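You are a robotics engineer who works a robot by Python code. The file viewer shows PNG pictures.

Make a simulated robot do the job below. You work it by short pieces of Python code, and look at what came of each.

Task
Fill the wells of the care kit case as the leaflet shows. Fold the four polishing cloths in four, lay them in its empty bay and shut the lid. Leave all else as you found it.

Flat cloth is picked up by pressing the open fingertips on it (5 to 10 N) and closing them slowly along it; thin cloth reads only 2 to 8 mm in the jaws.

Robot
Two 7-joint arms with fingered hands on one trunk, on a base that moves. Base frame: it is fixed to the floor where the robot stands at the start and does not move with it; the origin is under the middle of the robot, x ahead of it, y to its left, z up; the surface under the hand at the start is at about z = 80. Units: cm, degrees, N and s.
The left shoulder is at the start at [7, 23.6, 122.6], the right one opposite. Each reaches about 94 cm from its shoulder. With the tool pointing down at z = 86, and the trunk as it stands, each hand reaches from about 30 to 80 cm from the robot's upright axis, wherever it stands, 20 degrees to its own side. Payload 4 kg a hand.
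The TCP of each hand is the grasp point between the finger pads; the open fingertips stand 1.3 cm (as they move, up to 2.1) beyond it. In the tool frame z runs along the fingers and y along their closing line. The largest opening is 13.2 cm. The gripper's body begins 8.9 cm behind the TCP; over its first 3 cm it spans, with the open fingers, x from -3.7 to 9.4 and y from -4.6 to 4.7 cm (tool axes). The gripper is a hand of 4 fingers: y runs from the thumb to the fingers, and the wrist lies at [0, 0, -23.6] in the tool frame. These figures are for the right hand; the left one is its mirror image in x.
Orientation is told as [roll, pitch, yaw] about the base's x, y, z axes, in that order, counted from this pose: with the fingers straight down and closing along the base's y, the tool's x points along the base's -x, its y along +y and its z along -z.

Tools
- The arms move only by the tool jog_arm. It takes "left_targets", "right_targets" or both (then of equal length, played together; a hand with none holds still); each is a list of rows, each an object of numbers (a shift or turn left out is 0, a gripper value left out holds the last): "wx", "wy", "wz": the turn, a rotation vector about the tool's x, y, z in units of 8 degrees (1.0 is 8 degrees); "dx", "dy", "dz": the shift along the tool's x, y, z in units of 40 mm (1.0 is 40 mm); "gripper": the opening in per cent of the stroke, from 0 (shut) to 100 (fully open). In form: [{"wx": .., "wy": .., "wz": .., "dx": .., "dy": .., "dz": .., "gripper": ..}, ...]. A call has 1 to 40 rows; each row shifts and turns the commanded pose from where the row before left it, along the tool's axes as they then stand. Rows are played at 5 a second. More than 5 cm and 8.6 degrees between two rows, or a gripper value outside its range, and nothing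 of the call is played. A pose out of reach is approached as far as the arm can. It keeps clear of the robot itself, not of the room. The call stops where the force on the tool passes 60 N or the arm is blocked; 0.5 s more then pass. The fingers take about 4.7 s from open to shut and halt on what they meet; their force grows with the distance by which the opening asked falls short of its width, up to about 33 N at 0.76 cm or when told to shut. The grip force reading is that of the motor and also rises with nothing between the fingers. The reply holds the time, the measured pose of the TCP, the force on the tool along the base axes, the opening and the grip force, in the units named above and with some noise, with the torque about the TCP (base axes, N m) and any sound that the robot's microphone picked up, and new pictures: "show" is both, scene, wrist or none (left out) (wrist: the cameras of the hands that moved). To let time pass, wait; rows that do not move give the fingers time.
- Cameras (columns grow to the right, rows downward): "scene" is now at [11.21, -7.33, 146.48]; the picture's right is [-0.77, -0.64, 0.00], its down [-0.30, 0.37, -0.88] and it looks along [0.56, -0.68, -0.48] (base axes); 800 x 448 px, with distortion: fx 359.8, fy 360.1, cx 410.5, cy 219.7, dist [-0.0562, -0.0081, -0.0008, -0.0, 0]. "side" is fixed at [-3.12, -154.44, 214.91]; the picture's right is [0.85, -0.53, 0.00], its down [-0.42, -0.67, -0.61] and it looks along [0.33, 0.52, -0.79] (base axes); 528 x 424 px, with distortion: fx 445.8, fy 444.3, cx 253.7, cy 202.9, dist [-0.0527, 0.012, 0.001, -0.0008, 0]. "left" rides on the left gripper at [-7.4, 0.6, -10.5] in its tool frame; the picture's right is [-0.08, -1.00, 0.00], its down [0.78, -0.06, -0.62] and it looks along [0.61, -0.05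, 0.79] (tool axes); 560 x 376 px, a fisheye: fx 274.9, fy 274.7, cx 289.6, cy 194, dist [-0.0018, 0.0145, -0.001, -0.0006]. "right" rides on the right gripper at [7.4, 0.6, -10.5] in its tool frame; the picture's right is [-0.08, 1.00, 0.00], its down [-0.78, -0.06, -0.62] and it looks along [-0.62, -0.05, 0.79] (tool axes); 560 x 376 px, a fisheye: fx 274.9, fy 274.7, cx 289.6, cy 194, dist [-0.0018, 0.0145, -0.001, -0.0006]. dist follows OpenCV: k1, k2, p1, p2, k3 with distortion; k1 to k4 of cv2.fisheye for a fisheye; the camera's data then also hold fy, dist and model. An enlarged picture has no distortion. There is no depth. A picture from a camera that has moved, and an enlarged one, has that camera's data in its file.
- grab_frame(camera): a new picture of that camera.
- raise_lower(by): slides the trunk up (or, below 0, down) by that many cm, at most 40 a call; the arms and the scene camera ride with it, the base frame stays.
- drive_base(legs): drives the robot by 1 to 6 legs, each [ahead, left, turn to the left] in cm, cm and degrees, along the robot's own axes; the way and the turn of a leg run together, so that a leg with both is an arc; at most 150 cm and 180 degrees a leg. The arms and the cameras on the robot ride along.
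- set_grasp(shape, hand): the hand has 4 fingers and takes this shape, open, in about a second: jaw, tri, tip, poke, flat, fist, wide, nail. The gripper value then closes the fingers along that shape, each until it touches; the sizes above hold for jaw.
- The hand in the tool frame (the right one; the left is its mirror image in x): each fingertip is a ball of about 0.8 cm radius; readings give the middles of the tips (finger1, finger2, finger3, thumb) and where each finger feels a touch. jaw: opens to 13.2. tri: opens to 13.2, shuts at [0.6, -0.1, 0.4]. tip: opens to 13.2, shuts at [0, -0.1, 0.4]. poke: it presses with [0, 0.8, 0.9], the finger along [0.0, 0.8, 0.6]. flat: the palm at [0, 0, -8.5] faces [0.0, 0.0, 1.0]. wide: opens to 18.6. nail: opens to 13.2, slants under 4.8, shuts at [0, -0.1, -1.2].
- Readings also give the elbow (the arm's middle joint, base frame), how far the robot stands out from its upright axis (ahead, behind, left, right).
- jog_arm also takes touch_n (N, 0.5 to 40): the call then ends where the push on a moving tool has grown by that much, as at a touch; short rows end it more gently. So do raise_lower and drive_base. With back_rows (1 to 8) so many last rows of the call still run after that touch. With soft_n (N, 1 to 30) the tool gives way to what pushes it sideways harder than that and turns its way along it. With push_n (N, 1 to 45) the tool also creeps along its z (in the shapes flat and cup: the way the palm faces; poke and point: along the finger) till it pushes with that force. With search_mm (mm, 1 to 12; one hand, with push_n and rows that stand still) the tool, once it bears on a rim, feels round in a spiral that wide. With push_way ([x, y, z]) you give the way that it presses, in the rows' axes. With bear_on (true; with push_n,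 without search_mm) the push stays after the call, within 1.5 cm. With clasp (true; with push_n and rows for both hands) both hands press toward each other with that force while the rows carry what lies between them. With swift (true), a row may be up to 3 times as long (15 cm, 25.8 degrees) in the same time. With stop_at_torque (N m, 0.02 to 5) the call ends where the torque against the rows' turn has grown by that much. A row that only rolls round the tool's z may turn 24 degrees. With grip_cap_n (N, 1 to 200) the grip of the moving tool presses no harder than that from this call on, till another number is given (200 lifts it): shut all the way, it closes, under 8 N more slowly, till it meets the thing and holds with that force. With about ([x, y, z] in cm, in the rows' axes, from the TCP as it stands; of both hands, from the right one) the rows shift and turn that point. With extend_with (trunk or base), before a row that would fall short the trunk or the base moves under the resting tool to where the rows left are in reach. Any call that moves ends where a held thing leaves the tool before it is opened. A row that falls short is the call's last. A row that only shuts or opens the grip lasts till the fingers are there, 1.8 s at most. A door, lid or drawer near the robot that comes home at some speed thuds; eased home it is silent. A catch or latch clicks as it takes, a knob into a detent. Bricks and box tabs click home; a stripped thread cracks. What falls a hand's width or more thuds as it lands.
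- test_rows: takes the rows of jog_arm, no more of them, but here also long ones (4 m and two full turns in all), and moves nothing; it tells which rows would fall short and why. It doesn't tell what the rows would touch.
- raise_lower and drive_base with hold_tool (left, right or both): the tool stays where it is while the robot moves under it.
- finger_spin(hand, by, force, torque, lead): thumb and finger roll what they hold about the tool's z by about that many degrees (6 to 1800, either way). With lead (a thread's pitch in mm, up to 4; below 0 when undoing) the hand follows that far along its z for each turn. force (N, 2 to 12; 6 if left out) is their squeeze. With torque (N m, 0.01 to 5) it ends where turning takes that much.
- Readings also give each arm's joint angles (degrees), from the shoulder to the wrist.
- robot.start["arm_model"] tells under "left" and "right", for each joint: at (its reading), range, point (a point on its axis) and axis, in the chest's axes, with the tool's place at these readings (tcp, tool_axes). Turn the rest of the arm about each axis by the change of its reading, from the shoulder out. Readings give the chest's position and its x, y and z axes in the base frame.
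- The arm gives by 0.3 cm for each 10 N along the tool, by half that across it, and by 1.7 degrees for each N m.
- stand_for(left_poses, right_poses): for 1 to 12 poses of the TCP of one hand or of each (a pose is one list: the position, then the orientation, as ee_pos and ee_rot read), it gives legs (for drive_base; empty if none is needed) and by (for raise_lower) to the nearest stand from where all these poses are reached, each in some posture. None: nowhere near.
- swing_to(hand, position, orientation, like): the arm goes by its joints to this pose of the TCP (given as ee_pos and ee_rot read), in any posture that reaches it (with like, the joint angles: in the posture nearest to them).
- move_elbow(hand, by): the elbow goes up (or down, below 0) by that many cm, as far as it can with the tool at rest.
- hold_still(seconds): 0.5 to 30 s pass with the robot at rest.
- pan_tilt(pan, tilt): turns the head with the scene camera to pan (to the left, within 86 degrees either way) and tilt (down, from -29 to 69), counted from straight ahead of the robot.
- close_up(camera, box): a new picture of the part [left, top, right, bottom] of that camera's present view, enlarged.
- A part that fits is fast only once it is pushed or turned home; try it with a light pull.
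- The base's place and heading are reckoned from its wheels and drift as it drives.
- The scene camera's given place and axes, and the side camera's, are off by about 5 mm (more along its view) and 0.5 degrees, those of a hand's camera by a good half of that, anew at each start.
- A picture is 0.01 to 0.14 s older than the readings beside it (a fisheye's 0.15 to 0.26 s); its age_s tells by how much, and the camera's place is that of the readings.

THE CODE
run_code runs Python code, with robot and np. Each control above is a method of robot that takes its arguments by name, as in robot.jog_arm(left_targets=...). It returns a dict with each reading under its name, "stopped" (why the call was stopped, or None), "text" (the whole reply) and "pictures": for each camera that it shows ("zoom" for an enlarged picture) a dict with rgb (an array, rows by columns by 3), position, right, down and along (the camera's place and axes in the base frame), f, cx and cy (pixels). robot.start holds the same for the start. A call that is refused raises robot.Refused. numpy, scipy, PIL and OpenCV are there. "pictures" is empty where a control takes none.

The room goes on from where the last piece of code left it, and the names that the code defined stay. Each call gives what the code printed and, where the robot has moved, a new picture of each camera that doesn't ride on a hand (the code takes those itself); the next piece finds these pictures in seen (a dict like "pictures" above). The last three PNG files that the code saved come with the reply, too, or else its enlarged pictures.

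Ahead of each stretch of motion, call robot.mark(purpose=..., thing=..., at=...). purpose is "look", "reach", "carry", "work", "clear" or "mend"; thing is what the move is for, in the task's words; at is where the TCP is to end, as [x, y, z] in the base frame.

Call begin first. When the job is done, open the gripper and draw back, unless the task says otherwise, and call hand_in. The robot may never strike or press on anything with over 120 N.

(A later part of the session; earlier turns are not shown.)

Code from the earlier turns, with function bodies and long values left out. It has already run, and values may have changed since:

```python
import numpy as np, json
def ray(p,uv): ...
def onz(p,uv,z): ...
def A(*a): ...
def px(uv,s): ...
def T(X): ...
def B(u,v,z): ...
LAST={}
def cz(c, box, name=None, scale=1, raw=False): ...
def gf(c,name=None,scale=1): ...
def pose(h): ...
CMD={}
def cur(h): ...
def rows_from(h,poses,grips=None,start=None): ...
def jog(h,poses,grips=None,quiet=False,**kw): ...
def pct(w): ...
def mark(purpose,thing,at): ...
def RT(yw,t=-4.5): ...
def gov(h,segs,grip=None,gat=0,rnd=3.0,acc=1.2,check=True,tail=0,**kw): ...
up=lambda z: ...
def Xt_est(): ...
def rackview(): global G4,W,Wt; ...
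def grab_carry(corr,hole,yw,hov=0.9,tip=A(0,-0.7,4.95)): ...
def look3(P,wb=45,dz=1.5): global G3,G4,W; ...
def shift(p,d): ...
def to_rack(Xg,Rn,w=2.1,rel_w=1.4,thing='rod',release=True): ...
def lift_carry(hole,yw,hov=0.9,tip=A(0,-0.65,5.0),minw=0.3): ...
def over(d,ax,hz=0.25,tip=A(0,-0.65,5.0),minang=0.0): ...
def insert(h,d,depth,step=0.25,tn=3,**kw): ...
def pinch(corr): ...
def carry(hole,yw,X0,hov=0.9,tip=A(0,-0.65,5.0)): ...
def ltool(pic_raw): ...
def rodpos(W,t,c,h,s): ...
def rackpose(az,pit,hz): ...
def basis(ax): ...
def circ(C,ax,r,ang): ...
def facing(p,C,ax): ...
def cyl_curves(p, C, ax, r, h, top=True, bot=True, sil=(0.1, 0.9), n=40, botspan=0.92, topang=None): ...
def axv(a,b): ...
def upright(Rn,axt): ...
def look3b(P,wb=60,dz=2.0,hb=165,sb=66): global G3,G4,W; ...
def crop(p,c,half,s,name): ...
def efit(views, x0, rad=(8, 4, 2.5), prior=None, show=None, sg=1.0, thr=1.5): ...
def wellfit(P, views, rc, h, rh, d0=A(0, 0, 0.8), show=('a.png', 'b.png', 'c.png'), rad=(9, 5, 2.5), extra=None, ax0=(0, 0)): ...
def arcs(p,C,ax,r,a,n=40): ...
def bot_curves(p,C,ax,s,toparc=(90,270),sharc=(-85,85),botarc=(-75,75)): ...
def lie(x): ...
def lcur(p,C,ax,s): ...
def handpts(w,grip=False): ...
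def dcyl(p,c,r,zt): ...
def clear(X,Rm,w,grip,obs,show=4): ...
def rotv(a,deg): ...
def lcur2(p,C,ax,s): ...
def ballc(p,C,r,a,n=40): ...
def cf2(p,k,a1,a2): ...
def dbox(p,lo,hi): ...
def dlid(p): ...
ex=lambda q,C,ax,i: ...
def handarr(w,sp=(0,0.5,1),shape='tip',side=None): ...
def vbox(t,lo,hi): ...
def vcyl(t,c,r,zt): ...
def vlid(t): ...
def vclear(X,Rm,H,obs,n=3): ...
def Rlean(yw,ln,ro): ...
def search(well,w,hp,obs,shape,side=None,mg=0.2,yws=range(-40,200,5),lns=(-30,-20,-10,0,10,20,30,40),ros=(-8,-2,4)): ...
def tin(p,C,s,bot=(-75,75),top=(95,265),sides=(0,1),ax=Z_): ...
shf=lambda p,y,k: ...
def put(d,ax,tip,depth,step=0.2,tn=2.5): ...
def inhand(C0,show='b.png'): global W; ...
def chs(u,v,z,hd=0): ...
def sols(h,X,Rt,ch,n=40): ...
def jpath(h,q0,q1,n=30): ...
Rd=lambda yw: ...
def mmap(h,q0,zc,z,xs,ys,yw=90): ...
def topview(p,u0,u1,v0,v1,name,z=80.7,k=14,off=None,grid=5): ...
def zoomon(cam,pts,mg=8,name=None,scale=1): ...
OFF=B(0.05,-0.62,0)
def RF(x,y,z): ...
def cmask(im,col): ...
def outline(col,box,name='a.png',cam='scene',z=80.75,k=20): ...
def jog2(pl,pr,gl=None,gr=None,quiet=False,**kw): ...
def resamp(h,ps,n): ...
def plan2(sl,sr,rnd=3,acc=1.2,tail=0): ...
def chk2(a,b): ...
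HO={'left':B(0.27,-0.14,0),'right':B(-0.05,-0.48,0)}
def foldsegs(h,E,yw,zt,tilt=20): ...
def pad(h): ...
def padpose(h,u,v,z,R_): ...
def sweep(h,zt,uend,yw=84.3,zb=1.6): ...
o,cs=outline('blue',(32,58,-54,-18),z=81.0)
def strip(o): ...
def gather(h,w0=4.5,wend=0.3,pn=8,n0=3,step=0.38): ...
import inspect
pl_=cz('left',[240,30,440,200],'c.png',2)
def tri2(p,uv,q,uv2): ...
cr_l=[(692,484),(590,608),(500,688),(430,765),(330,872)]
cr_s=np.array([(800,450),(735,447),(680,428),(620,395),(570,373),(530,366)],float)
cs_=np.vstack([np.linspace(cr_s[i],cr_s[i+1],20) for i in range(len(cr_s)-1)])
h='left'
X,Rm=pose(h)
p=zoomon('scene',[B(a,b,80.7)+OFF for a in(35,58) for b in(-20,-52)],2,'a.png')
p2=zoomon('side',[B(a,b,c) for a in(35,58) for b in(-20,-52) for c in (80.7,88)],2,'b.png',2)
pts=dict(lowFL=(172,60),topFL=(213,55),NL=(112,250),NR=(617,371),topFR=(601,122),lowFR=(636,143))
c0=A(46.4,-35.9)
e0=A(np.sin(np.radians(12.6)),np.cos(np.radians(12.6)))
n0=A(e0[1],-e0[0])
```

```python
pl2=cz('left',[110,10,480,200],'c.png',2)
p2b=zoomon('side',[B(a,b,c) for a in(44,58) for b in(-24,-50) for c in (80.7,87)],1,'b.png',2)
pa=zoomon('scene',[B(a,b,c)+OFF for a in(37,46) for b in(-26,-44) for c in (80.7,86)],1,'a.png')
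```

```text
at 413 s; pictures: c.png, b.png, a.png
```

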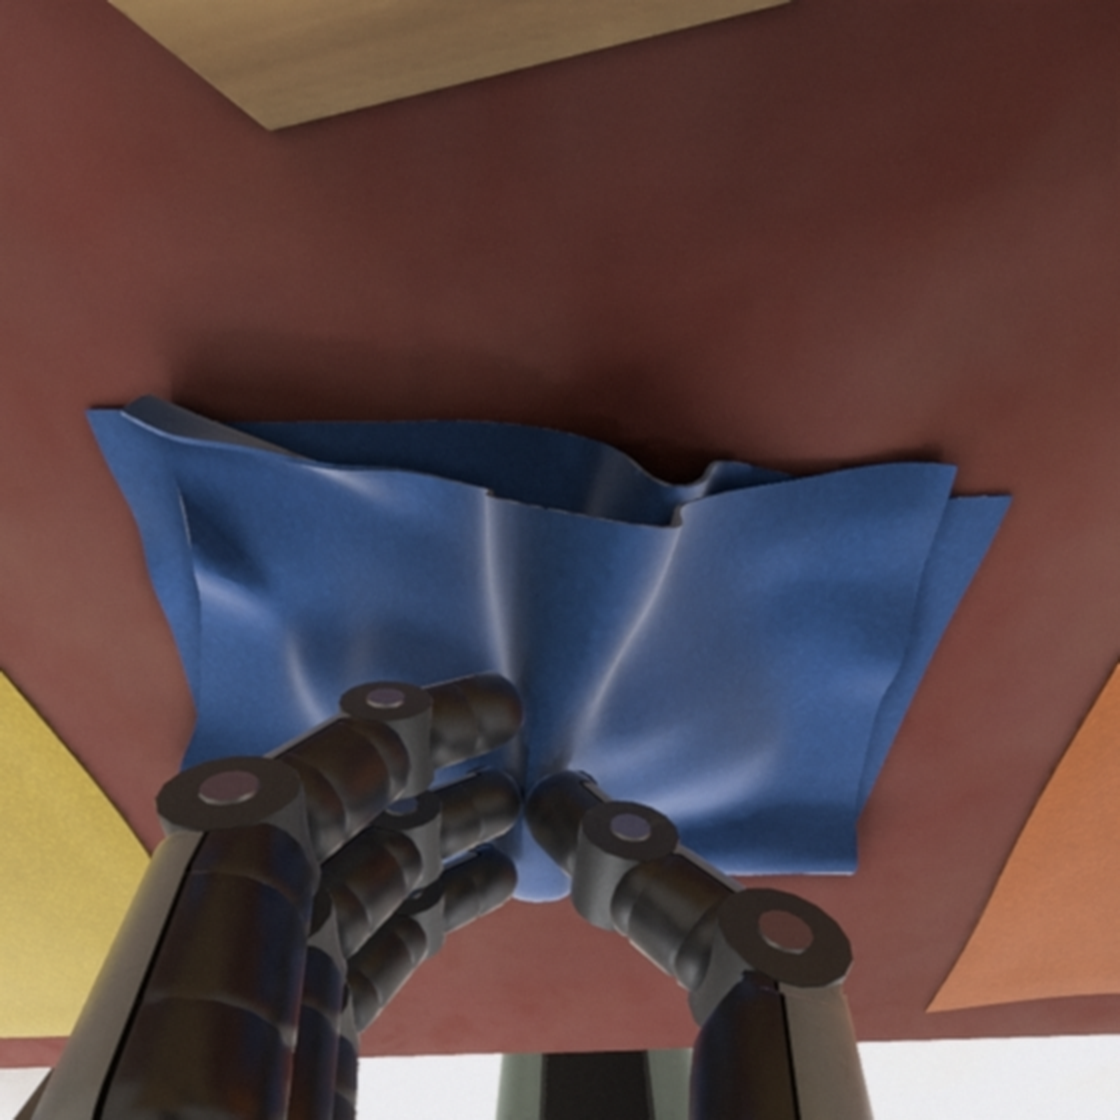

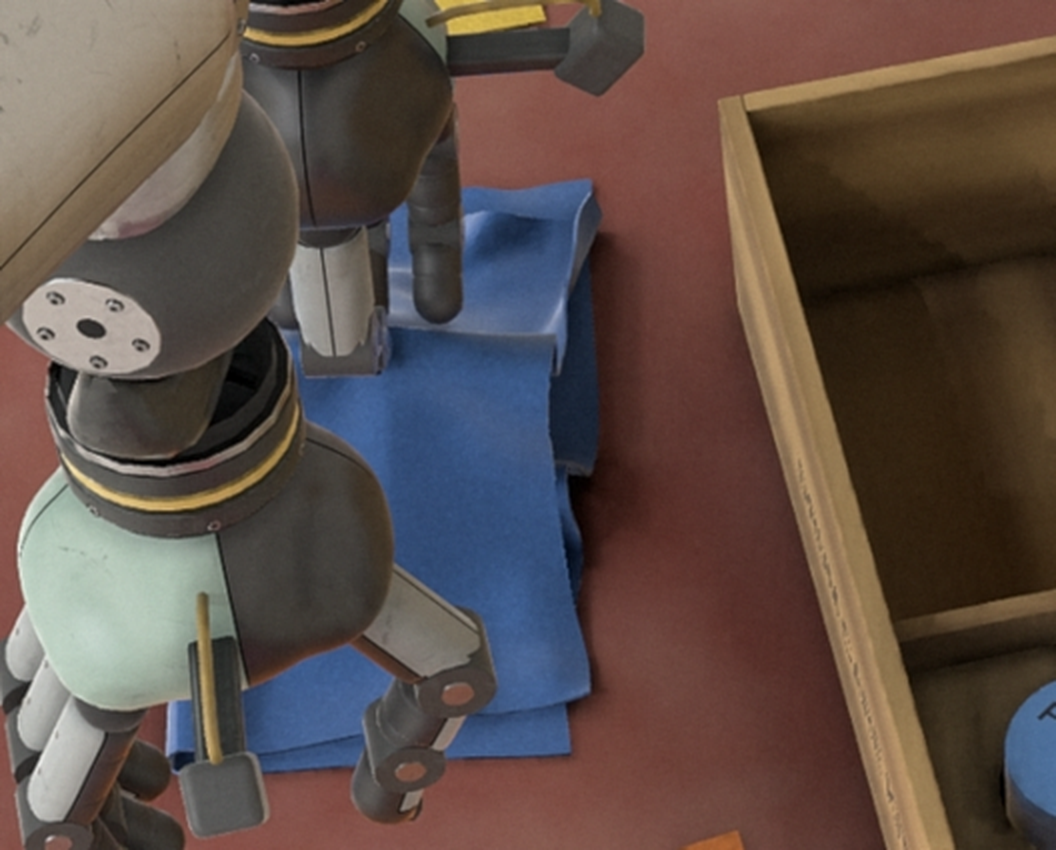

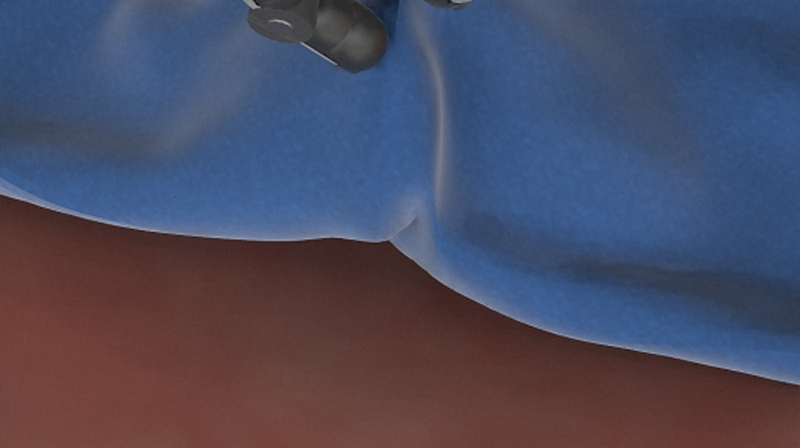

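```python
pl2c=dict(pl2);pl2c['position']=np.array(pl2['position'])-OFF-HO['left']+up(0.35)
for n,a,b in(('lowFR',(1010,497),(570,753)),('topFR',(955,465),(590,692)),('topridge',(680,523),(555,335)),('lowridge',(700,495),(592,472)),('lowFL',(87,410),(590,180)),('NR',(857,873),(172,765))):
    P,e=tri2(pl2c,px(a,2),p2b,px(b,2));print(n,T(P),round(e,2))
for n,a,b in(('nearmid',(545,900),(388,241)),):
    pac=dict(pa);pac['position']=np.array(pa['position'])-OFF
    P,e=tri2(pl2c,px(a,2),pac,b);print(n,T(P),round(e,2))
pc=dict(p);pc['position']=np.array(p['position'])-OFF
for n,a,b in(('lowFR',(1010,497),(636,143)),('topFR',(955,465),(601,122)),('NR',(857,873),(617,371)),('lowFL',(87,410),(172,60))):
    P,e=tri2(pl2c,px(a,2),pc,b);print(n,T(P),round(e,2))
```

```text
lowFR [ 50.09 -48.4   80.91] 0.11
topFR [ 51.07 -46.59  81.36] 0.12
topridge [ 52.18 -38.85  89.26] 0.04
lowridge [ 51.68 -40.01  84.23] 1.03
lowFL [ 54.94 -26.14  82.02] 0.1
NR [ 38.22 -46.6   81.99] 0.1
nearmid [ 40.45 -35.3   84.62] 0.52
lowFR [ 50.12 -48.3   81.06] 0.37
topFR [ 51.08 -46.56  81.41] 0.32
NR [ 37.98 -46.74  81.74] 0.84
lowFL [ 55.04 -24.91  80.25] 0.33
at 413 s; pictures: none, as the robot has not moved
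```

```python
X,Rm=cur(h);Xd=X.copy();Xd[2]=82.1
mark('mend','blue polishing cloth',Xd)
gov(h,[(Xd,Rm,1.3)],tail=2)
p=zoomon('scene',[B(a,b,80.7)+OFF for a in(35,58) for b in(-20,-52)],2,'a.png')
p2=zoomon('side',[B(a,b,c) for a in(40,58) for b in(-22,-50) for c in (80.7,88)],2,'b.png',2)
p3=gf('left','c.png',2)
```

```text
t=415.3 stopped=None
 left T=[ 46.72 -36.42  82.11] rot=[  2.7    0.3  -12.47] F=[0.1  0.35 1.1 ] w=0.32 gf=1.4 q=[  90   -4 -129   83  -54    4 -104]
 left joints allow a turn about the tool's z of: [80.0, -290.0]
at 415 s; pictures: scene, side, a.png, b.png, c.png
```

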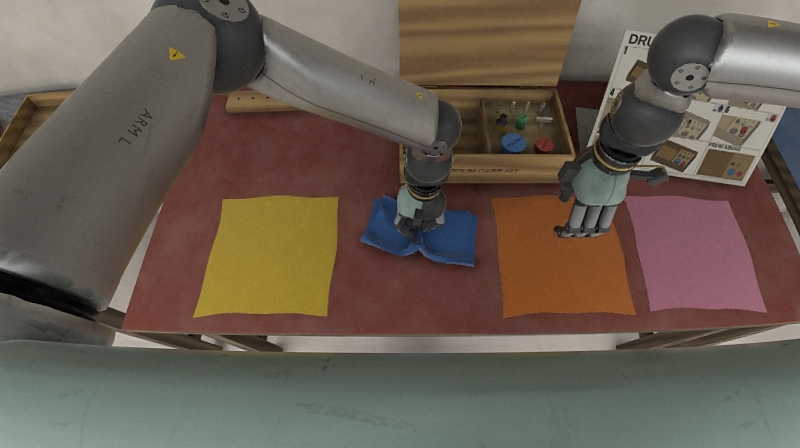

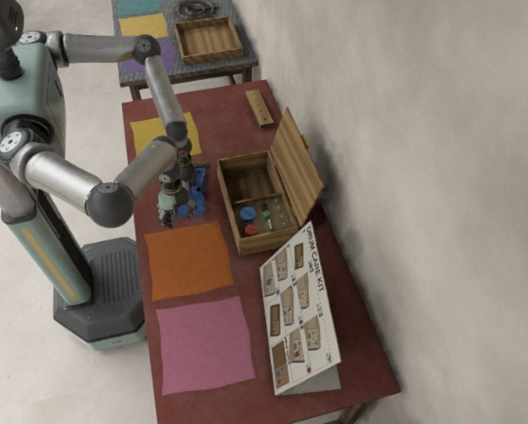

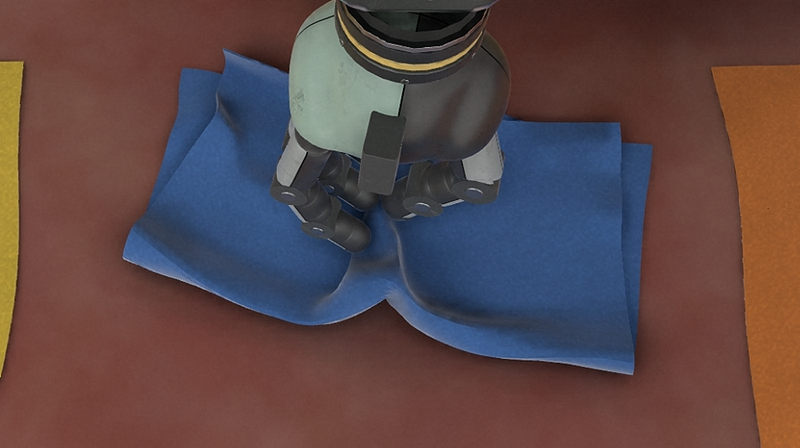

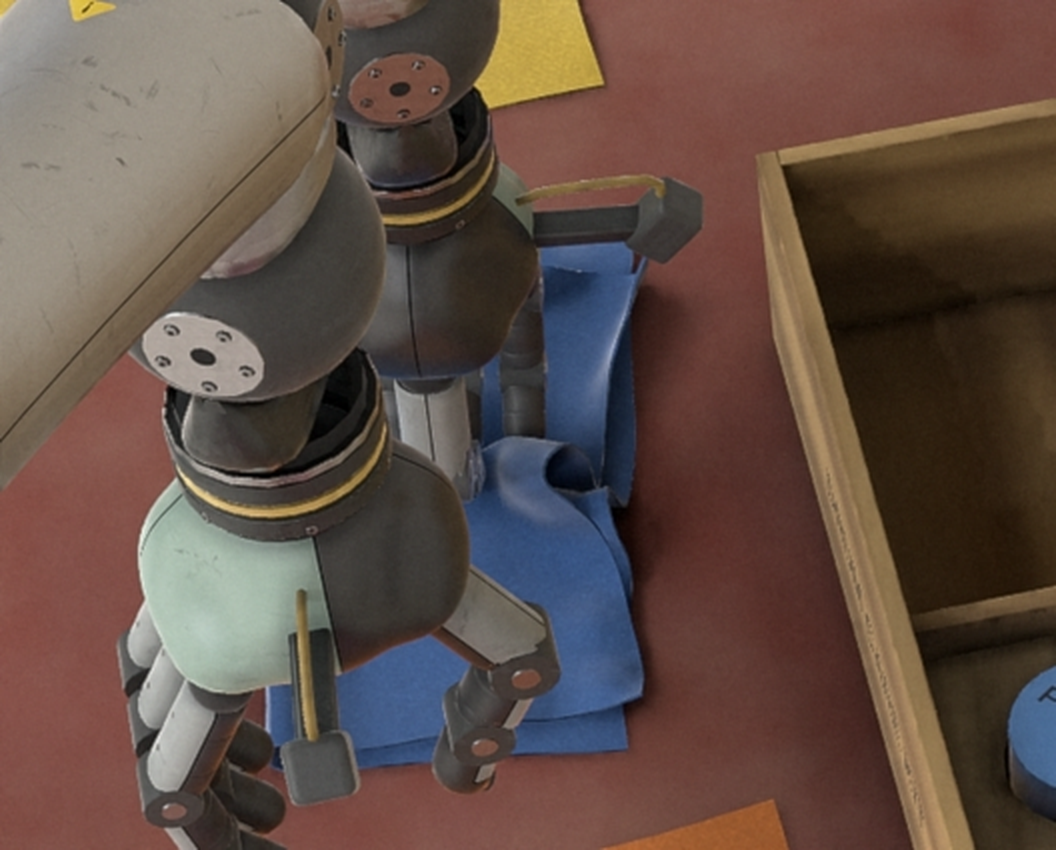

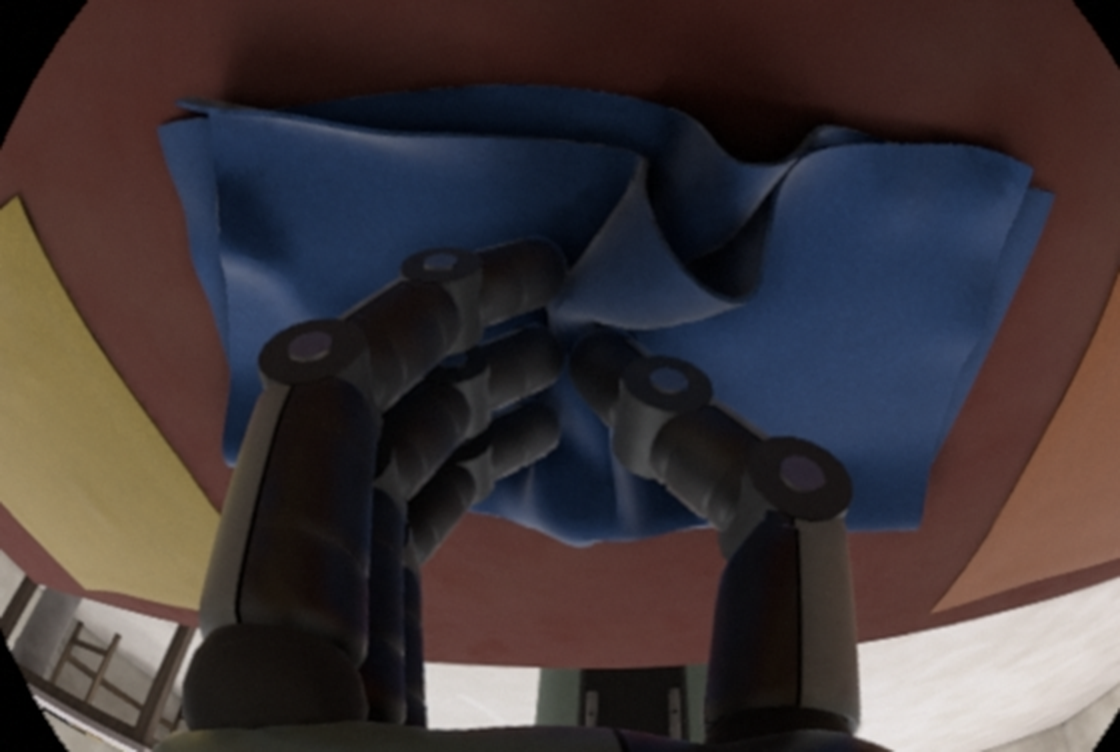

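```python
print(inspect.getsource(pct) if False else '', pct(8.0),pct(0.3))
X,Rm=cur(h);X1=X.copy();X1[2]=81.75
ws=[None,None]+[pct(w) for w in np.linspace(0.9,8.0,14)]+[None]*2
print(rows_from(h,[(X1,Rm)]*3,[None,1.0,8.0]))
```

```text
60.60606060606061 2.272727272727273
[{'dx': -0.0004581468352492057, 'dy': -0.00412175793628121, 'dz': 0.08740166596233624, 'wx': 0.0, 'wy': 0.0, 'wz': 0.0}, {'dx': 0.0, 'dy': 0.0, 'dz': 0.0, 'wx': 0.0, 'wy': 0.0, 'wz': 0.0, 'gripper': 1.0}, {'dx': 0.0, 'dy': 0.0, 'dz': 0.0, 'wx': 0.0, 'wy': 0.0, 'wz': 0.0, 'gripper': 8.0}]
at 415 s; pictures: none, as the robot has not moved
```

```python
mark('mend','blue polishing cloth',X1)
r=jog(h,[(X1,Rm)]*len(ws),ws,push_n=2.5);print(LAST['left_fingertips'])
p=zoomon('scene',[B(a,b,80.7)+OFF for a in(35,58) for b in(-20,-52)],2,'a.png')
p2=zoomon('side',[B(a,b,c) for a in(40,58) for b in(-22,-50) for c in (80.7,88)],2,'b.png',2)
p3=gf('left','c.png',2)
```

```text
t=421.0 stopped=None
 left T=[ 46.7  -36.47  81.92] rot=[  2.5    0.3  -12.47] F=[-0.13 -0.57  2.5 ] w=8.06 gf=0.0 q=[  90   -4 -129   83  -54    4 -104]
 left joints allow a turn about the tool's z of: [80.0, -290.0]
[[-2.27, 4.82, 0.6], [-0.02, 4.84, 0.53], [2.31, 4.79, 0.5], [-0.07, -5.16, 0.35]]
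at 421 s; pictures: scene, side, a.png, b.png, c.png
```

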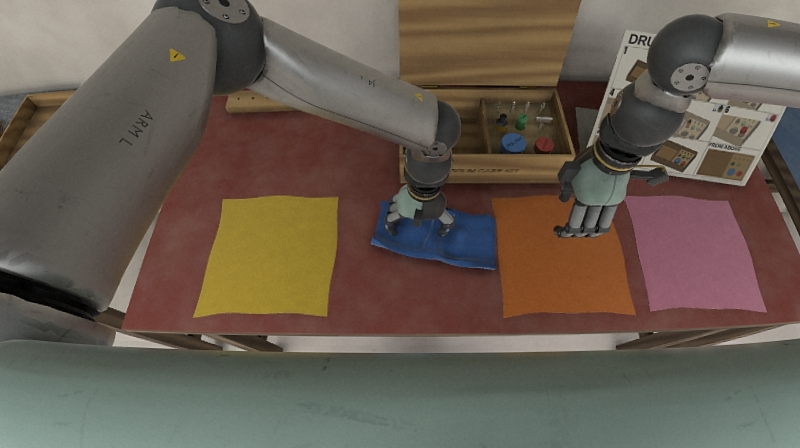

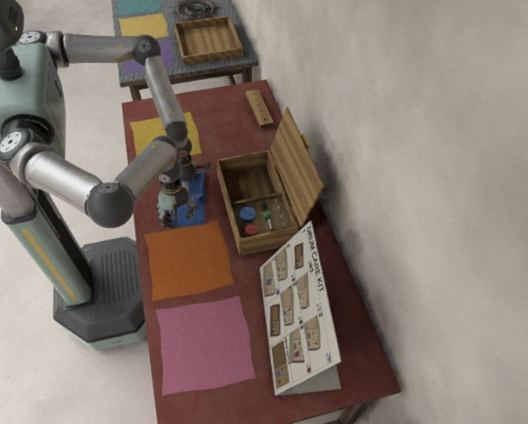

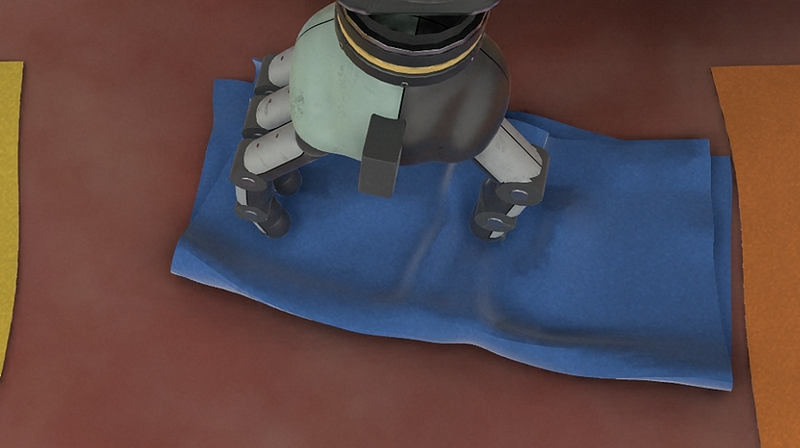

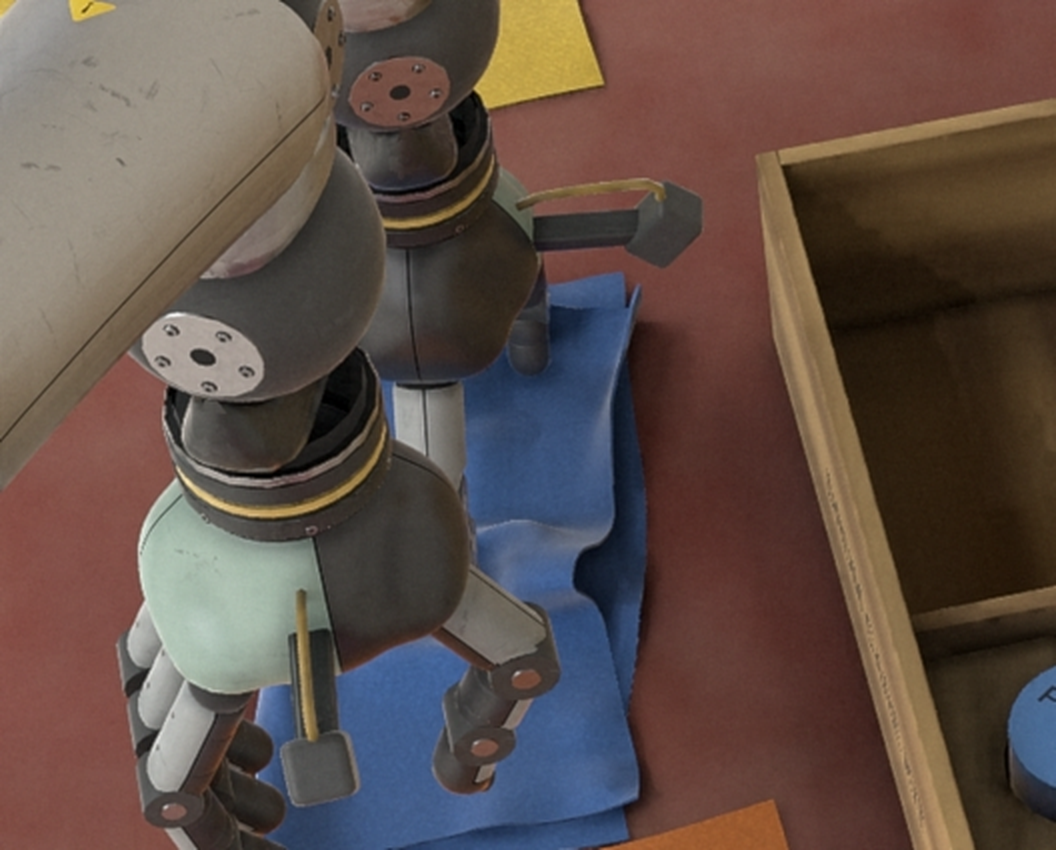

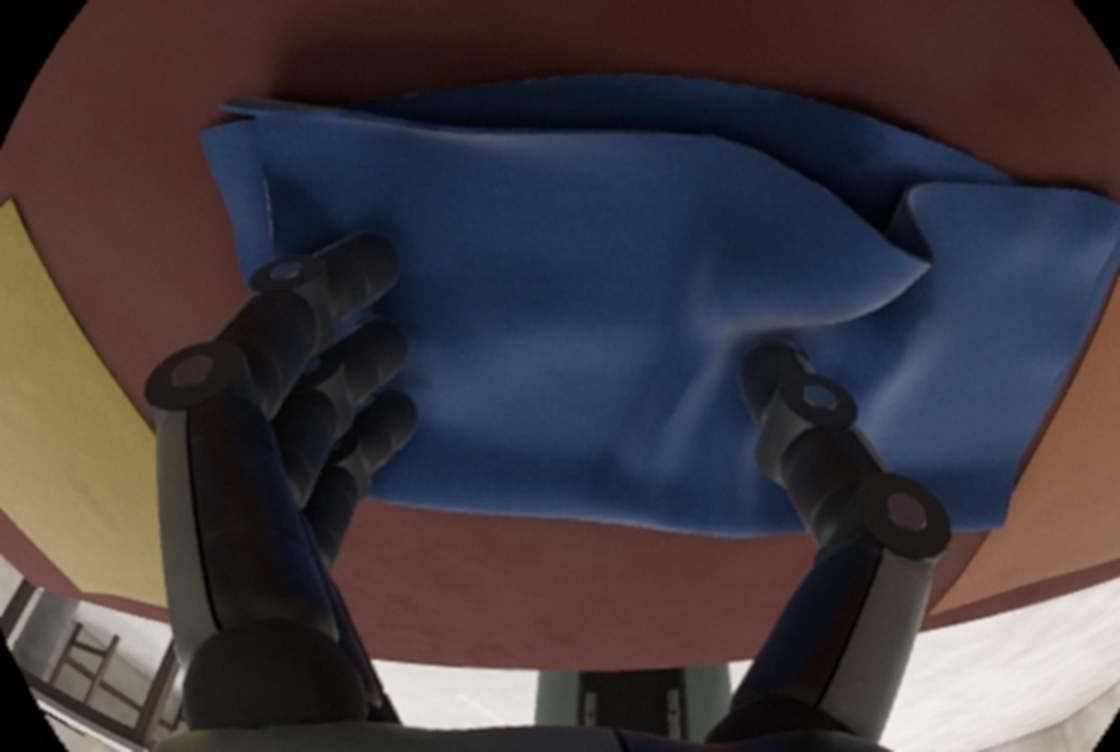

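```python
pts=dict(lowFL=(214,80),topFL=(252,65),NL=(172,272),NR=(731,390),topFR=(709,140),lowFR=(731,156))
Q={k:T(onz(p,v,80.95)-OFF) for k,v in pts.items()};print(Q)
cN=(Q['NL']+Q['NR'])/2;cF=(Q['lowFL']+Q['lowFR'])/2;cFt=(Q['topFL']+Q['topFR'])/2;print(cN,cF,cFt)
for a,b in(('NL','NR'),('lowFL','lowFR'),('topFL','topFR')):
    d=Q[a]-Q[b];print(np.linalg.norm(d),np.degrees(np.arctan2(-d[0],d[1])))
for a,b in(('NL','lowFL'),('NR','lowFR')):
    d=Q[b]-Q[a];print(np.linalg.norm(d),np.degrees(np.arctan2(d[1],d[0])))
print(T(onz(p,(450,343),81.2)-OFF), T(pose(h)[0]-OFF-HO[h]))
```

```text
{'lowFL': array([ 53.7 , -26.96,  80.95]), 'topFL': array([ 54.57, -28.87,  80.95]), 'NL': array([ 43.08, -25.32,  80.95]), 'NR': array([ 37.01, -51.19,  80.95]), 'topFR': array([ 50.07, -51.63,  80.95]), 'lowFR': array([ 49.16, -52.61,  80.95])}
[ 40.05 -38.26  80.95] [ 51.43 -39.79  80.95] [ 52.32 -40.25  80.95]
26.58045793607327 -13.209879345052155
26.04627167212639 -10.023192878805547
23.200096703017866 -11.188965783030083
10.738667565820313 -8.824702878346734
12.23498062997362 -6.6603299866349
[ 39.29 -38.39  81.2 ] [ 46.38 -35.71  81.92]
at 421 s; pictures: none, as the robot has not moved
```

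```python
CMD.clear();X,Rm=pose(h)
def rollw(w): return -np.degrees(np.arctan(0.15/(w+1.9)))
def gather2(h,yw,w0,w1,pn,n0=3,step=0.42,n1=1):
    X,_=cur(h);n=int(np.ceil((w0-w1)/step));W=list(np.linspace(w0,w1,n+1)[1:])
    ps=[(X,RT(yw,rollw(w0)))]*n0+[(X,RT(yw,rollw(w))) for w in W]+[(X,RT(yw,rollw(w1)))]*n1
    r=jog(h,ps,[None]*n0+[pct(w) for w in W]+[None]*n1,push_n=pn);print(LAST[h+'_fingertips']);return r
yw=-10.0;R1=RT(yw,rollw(8));Xg=B(45.6,-39.0,81.95)+OFF+HO[h]
mark('reach','blue polishing cloth',Xg)
gov(h,[(X+up(1.8)+(Xg-X)*0.15,R1,1.5),(Xg+up(1.8)-(Xg-X)*0.15,R1,1.5),(Xg,R1,1.0)],rnd=1.0)
mark('work','blue polishing cloth',Xg)
gather2(h,yw,8.0,3.8,6,n0=4)
p=zoomon('scene',[B(a,b,80.7)+OFF for a in(35,58) for b in(-23,-55)],2,'a.png')
p2=zoomon('side',[B(a,b,c) for a in(40,58) for b in(-24,-52) for c in (80.7,88)],2,'b.png',2)
p3=gf('left','c.png',2)
```

```text
t=422.6 stopped=None
 left T=[ 45.96 -39.73  81.87] rot=[  1.3   -0.3  -10.07] F=[-0.25  0.13  0.7 ] w=8.0 gf=0.0 q=[  88   -7 -127   80  -54    3 -100]
 left joints allow a turn about the tool's z of: [80.0, -290.0]
t=427.1 stopped=None
 left T=[ 45.95 -39.72  81.67] rot=[  1.7   -0.2  -10.07] F=[0.03 0.22 0.7 ] w=2.94 gf=3.5 q=[  88   -8 -127   80  -55    4 -100]
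 left joints allow a turn about the tool's z of: [80.0, -290.0]
[[-2.19, 2.22, 0.39], [-0.01, 2.19, 0.44], [2.33, 2.2, 0.29], [-0.02, -1.64, 0.12]]
at 427 s; pictures: scene, side, a.png, b.png, c.png
```

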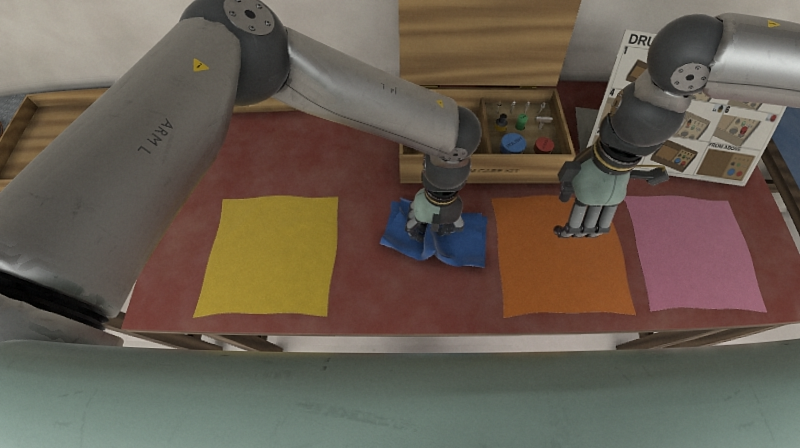

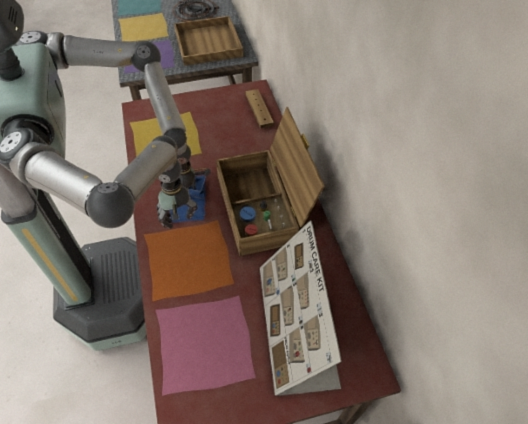

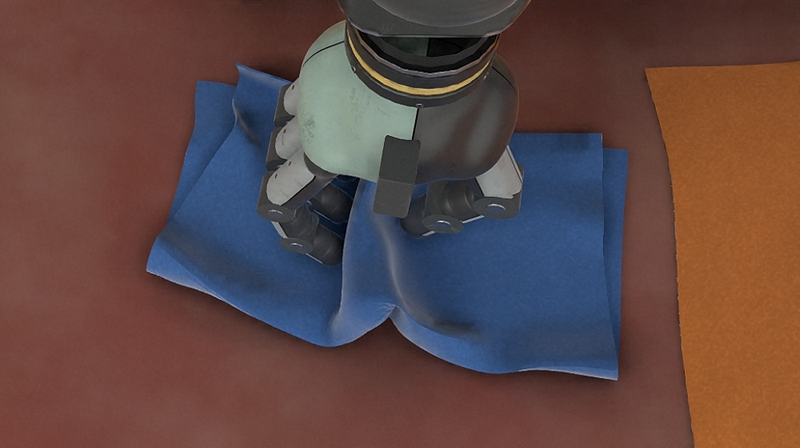

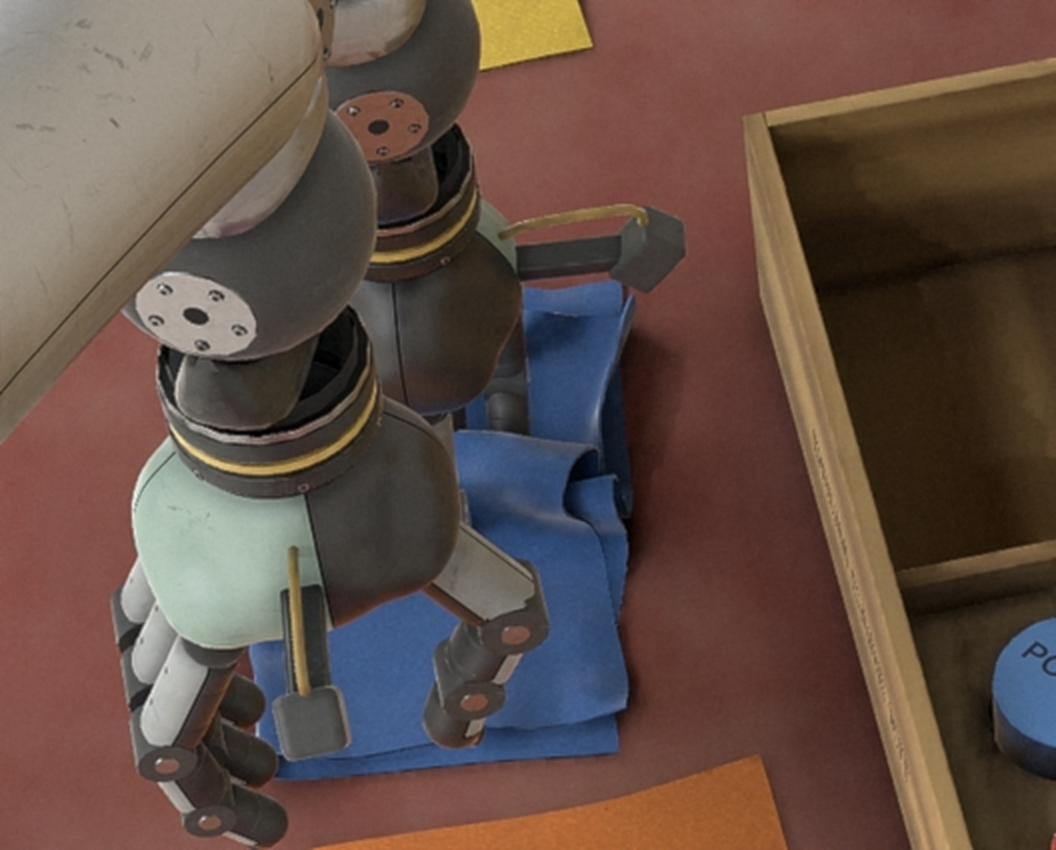

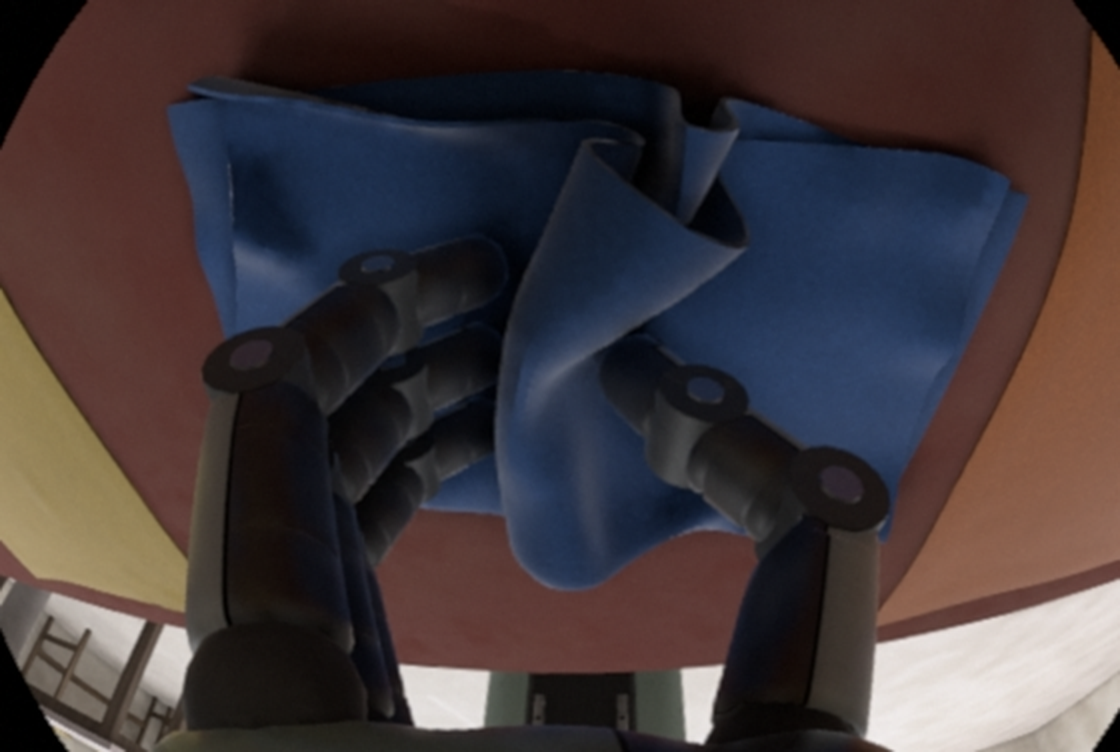

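```python
gather2(h,yw,2.9,0.2,5,n0=2,n1=3)
CMD.clear();X,Rm=pose(h);mark('work','blue polishing cloth',X+up(6.5))
gov(h,[(X+up(6.5),RT(yw,0),1.2)],tail=2);print(LAST['left_fingertips'])
p=zoomon('scene',[B(a,b,80.7)+OFF for a in(35,58) for b in(-23,-55)],2,'a.png')
p2=zoomon('side',[B(a,b,c) for a in(40,58) for b in(-24,-52) for c in (80.7,88)],2,'b.png',2)
p3=gf('left','c.png',2)
```

```text
t=429.8 stopped=None
 left T=[ 45.91 -39.79  81.68] rot=[ 4.2   0.   -9.97] F=[-0.13 -0.25  5.8 ] w=0.58 gf=32.7 q=[  88  -10 -128   78  -57    5 -100]
 left joints allow a turn about the tool's z of: [80.0, -290.0]
[[-2.39, 0.3, 0.23], [-0.03, 1.56, 0.55], [2.32, 0.18, 0.08], [-0.01, -0.17, -0.28]]
t=432.1 stopped=None
 left T=[ 45.91 -39.7   87.99] rot=[  0.1    0.1  -10.07] F=[-0.16  0.16  0.1 ] w=0.0 gf=32.7 q=[  93   -2 -119   87  -61    4 -100]
 left joints allow a turn about the tool's z of: [90.0, -280.0]
[[-2.3, -0.47, -0.03], [0.03, 1.79, 0.69], [2.34, -0.65, -0.11], [0.0, 0.27, -0.21]]
at 433 s; pictures: scene, side, a.png, b.png, c.png
```

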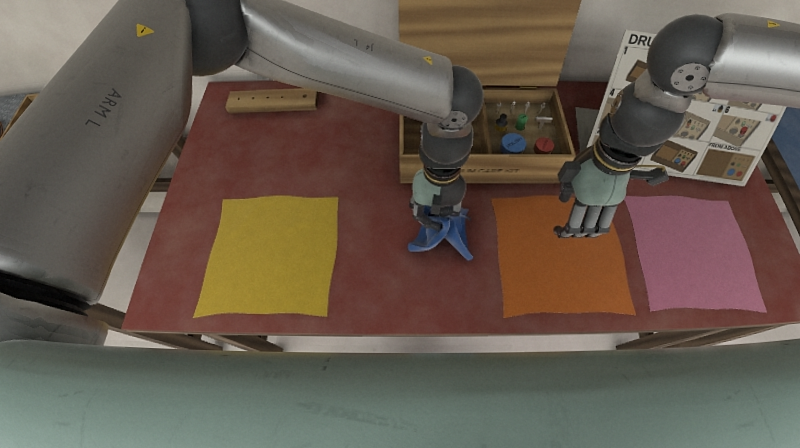

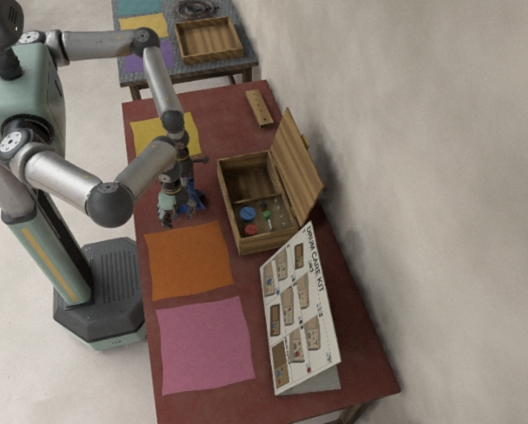

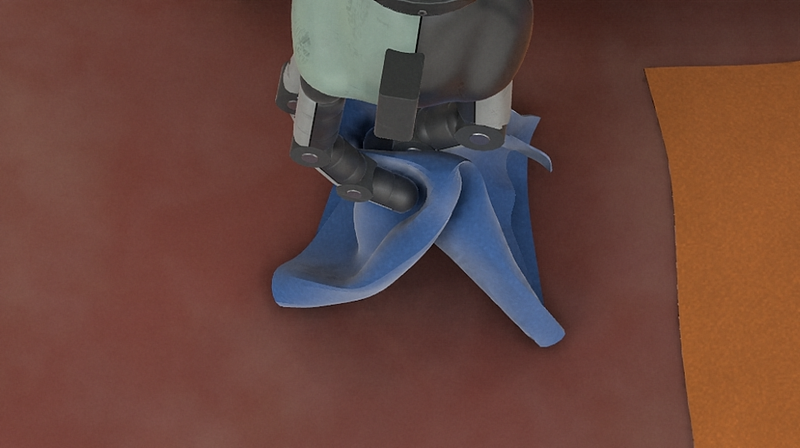

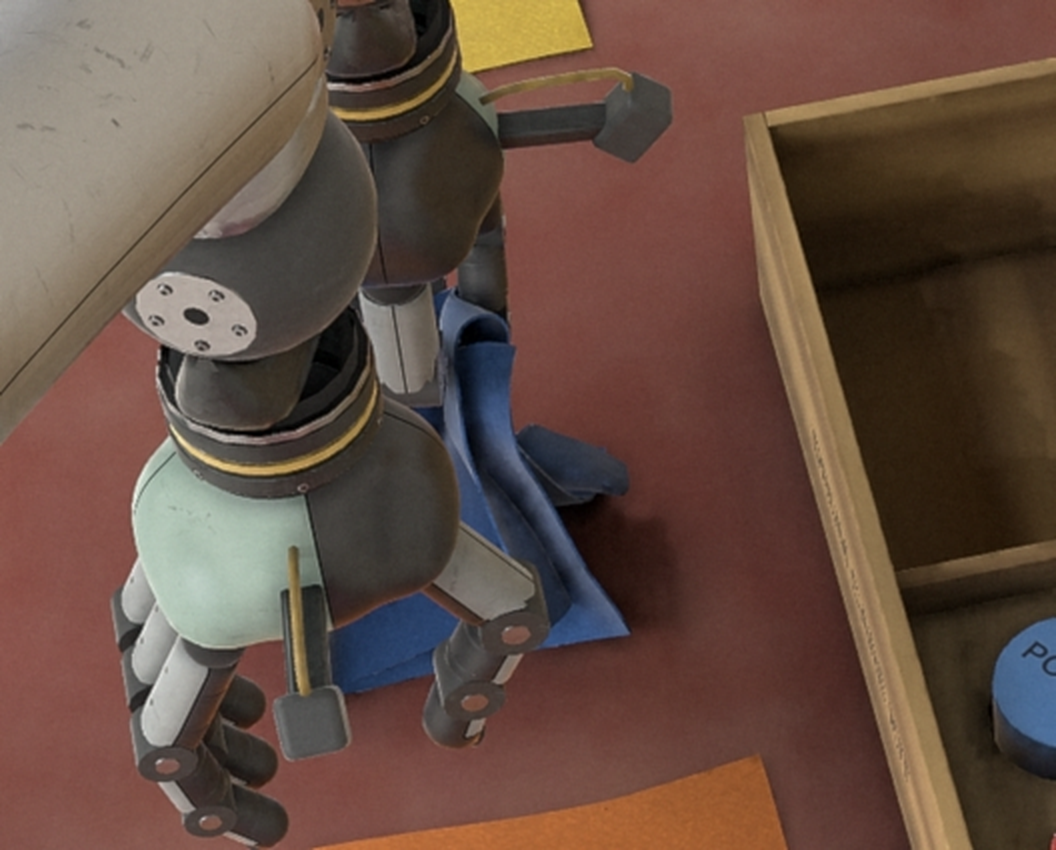

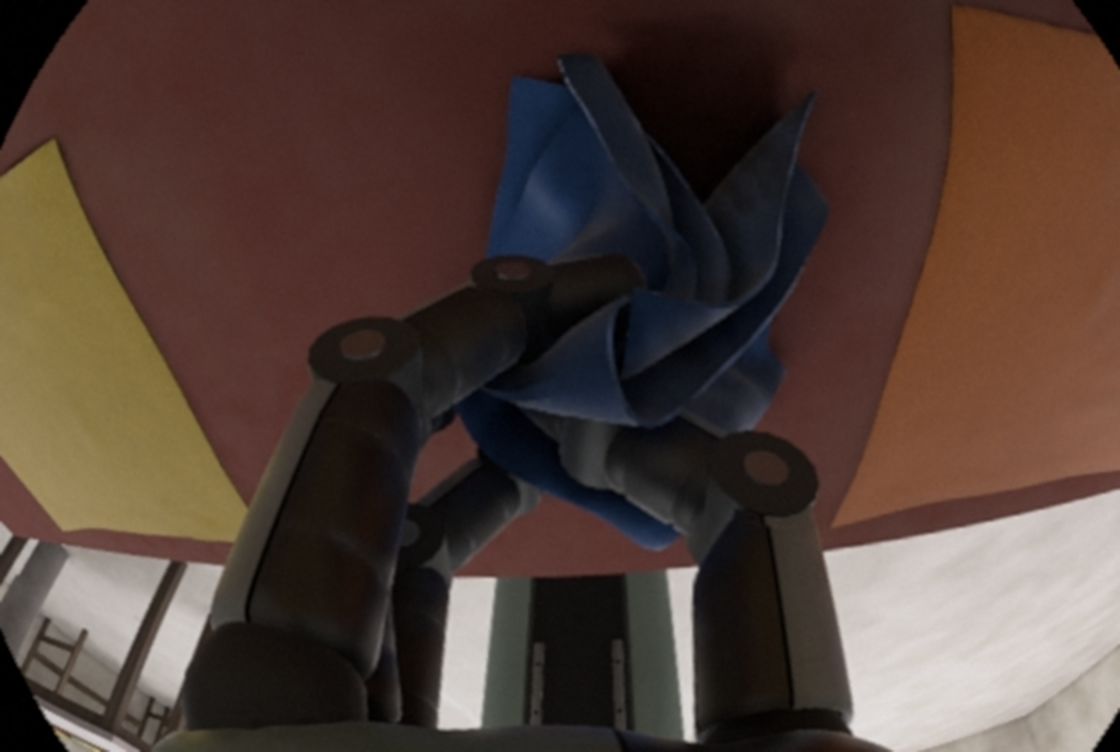

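```python
X,Rm=cur(h)
r=jog(h,[(X,Rm)]*5,[pct(0.0)]*5,grip_cap_n=5);print(LAST['left_fingertips'])
p=zoomon('scene',[B(a,b,80.7)+OFF for a in(35,58) for b in(-23,-55)],2,'a.png')
p2=zoomon('side',[B(a,b,c) for a in(40,58) for b in(-24,-52) for c in (80.7,88)],2,'b.png',2)
p3=gf('left','c.png',2)
```

```text
t=434.0 stopped=None
 left T=[ 45.92 -39.71  87.99] rot=[  0.1    0.1  -10.07] F=[-0.06  0.19  0.  ] w=0.0 gf=5.4 q=[  93   -2 -119   87  -61    4 -100]
 left joints allow a turn about the tool's z of: [90.0, -280.0]
[[-2.29, 0.13, 0.39], [-0.06, 1.58, 0.9], [2.28, 0.19, 0.3], [0.02, 0.09, 0.13]]
at 434 s; pictures: scene, side, a.png, b.png, c.png
```

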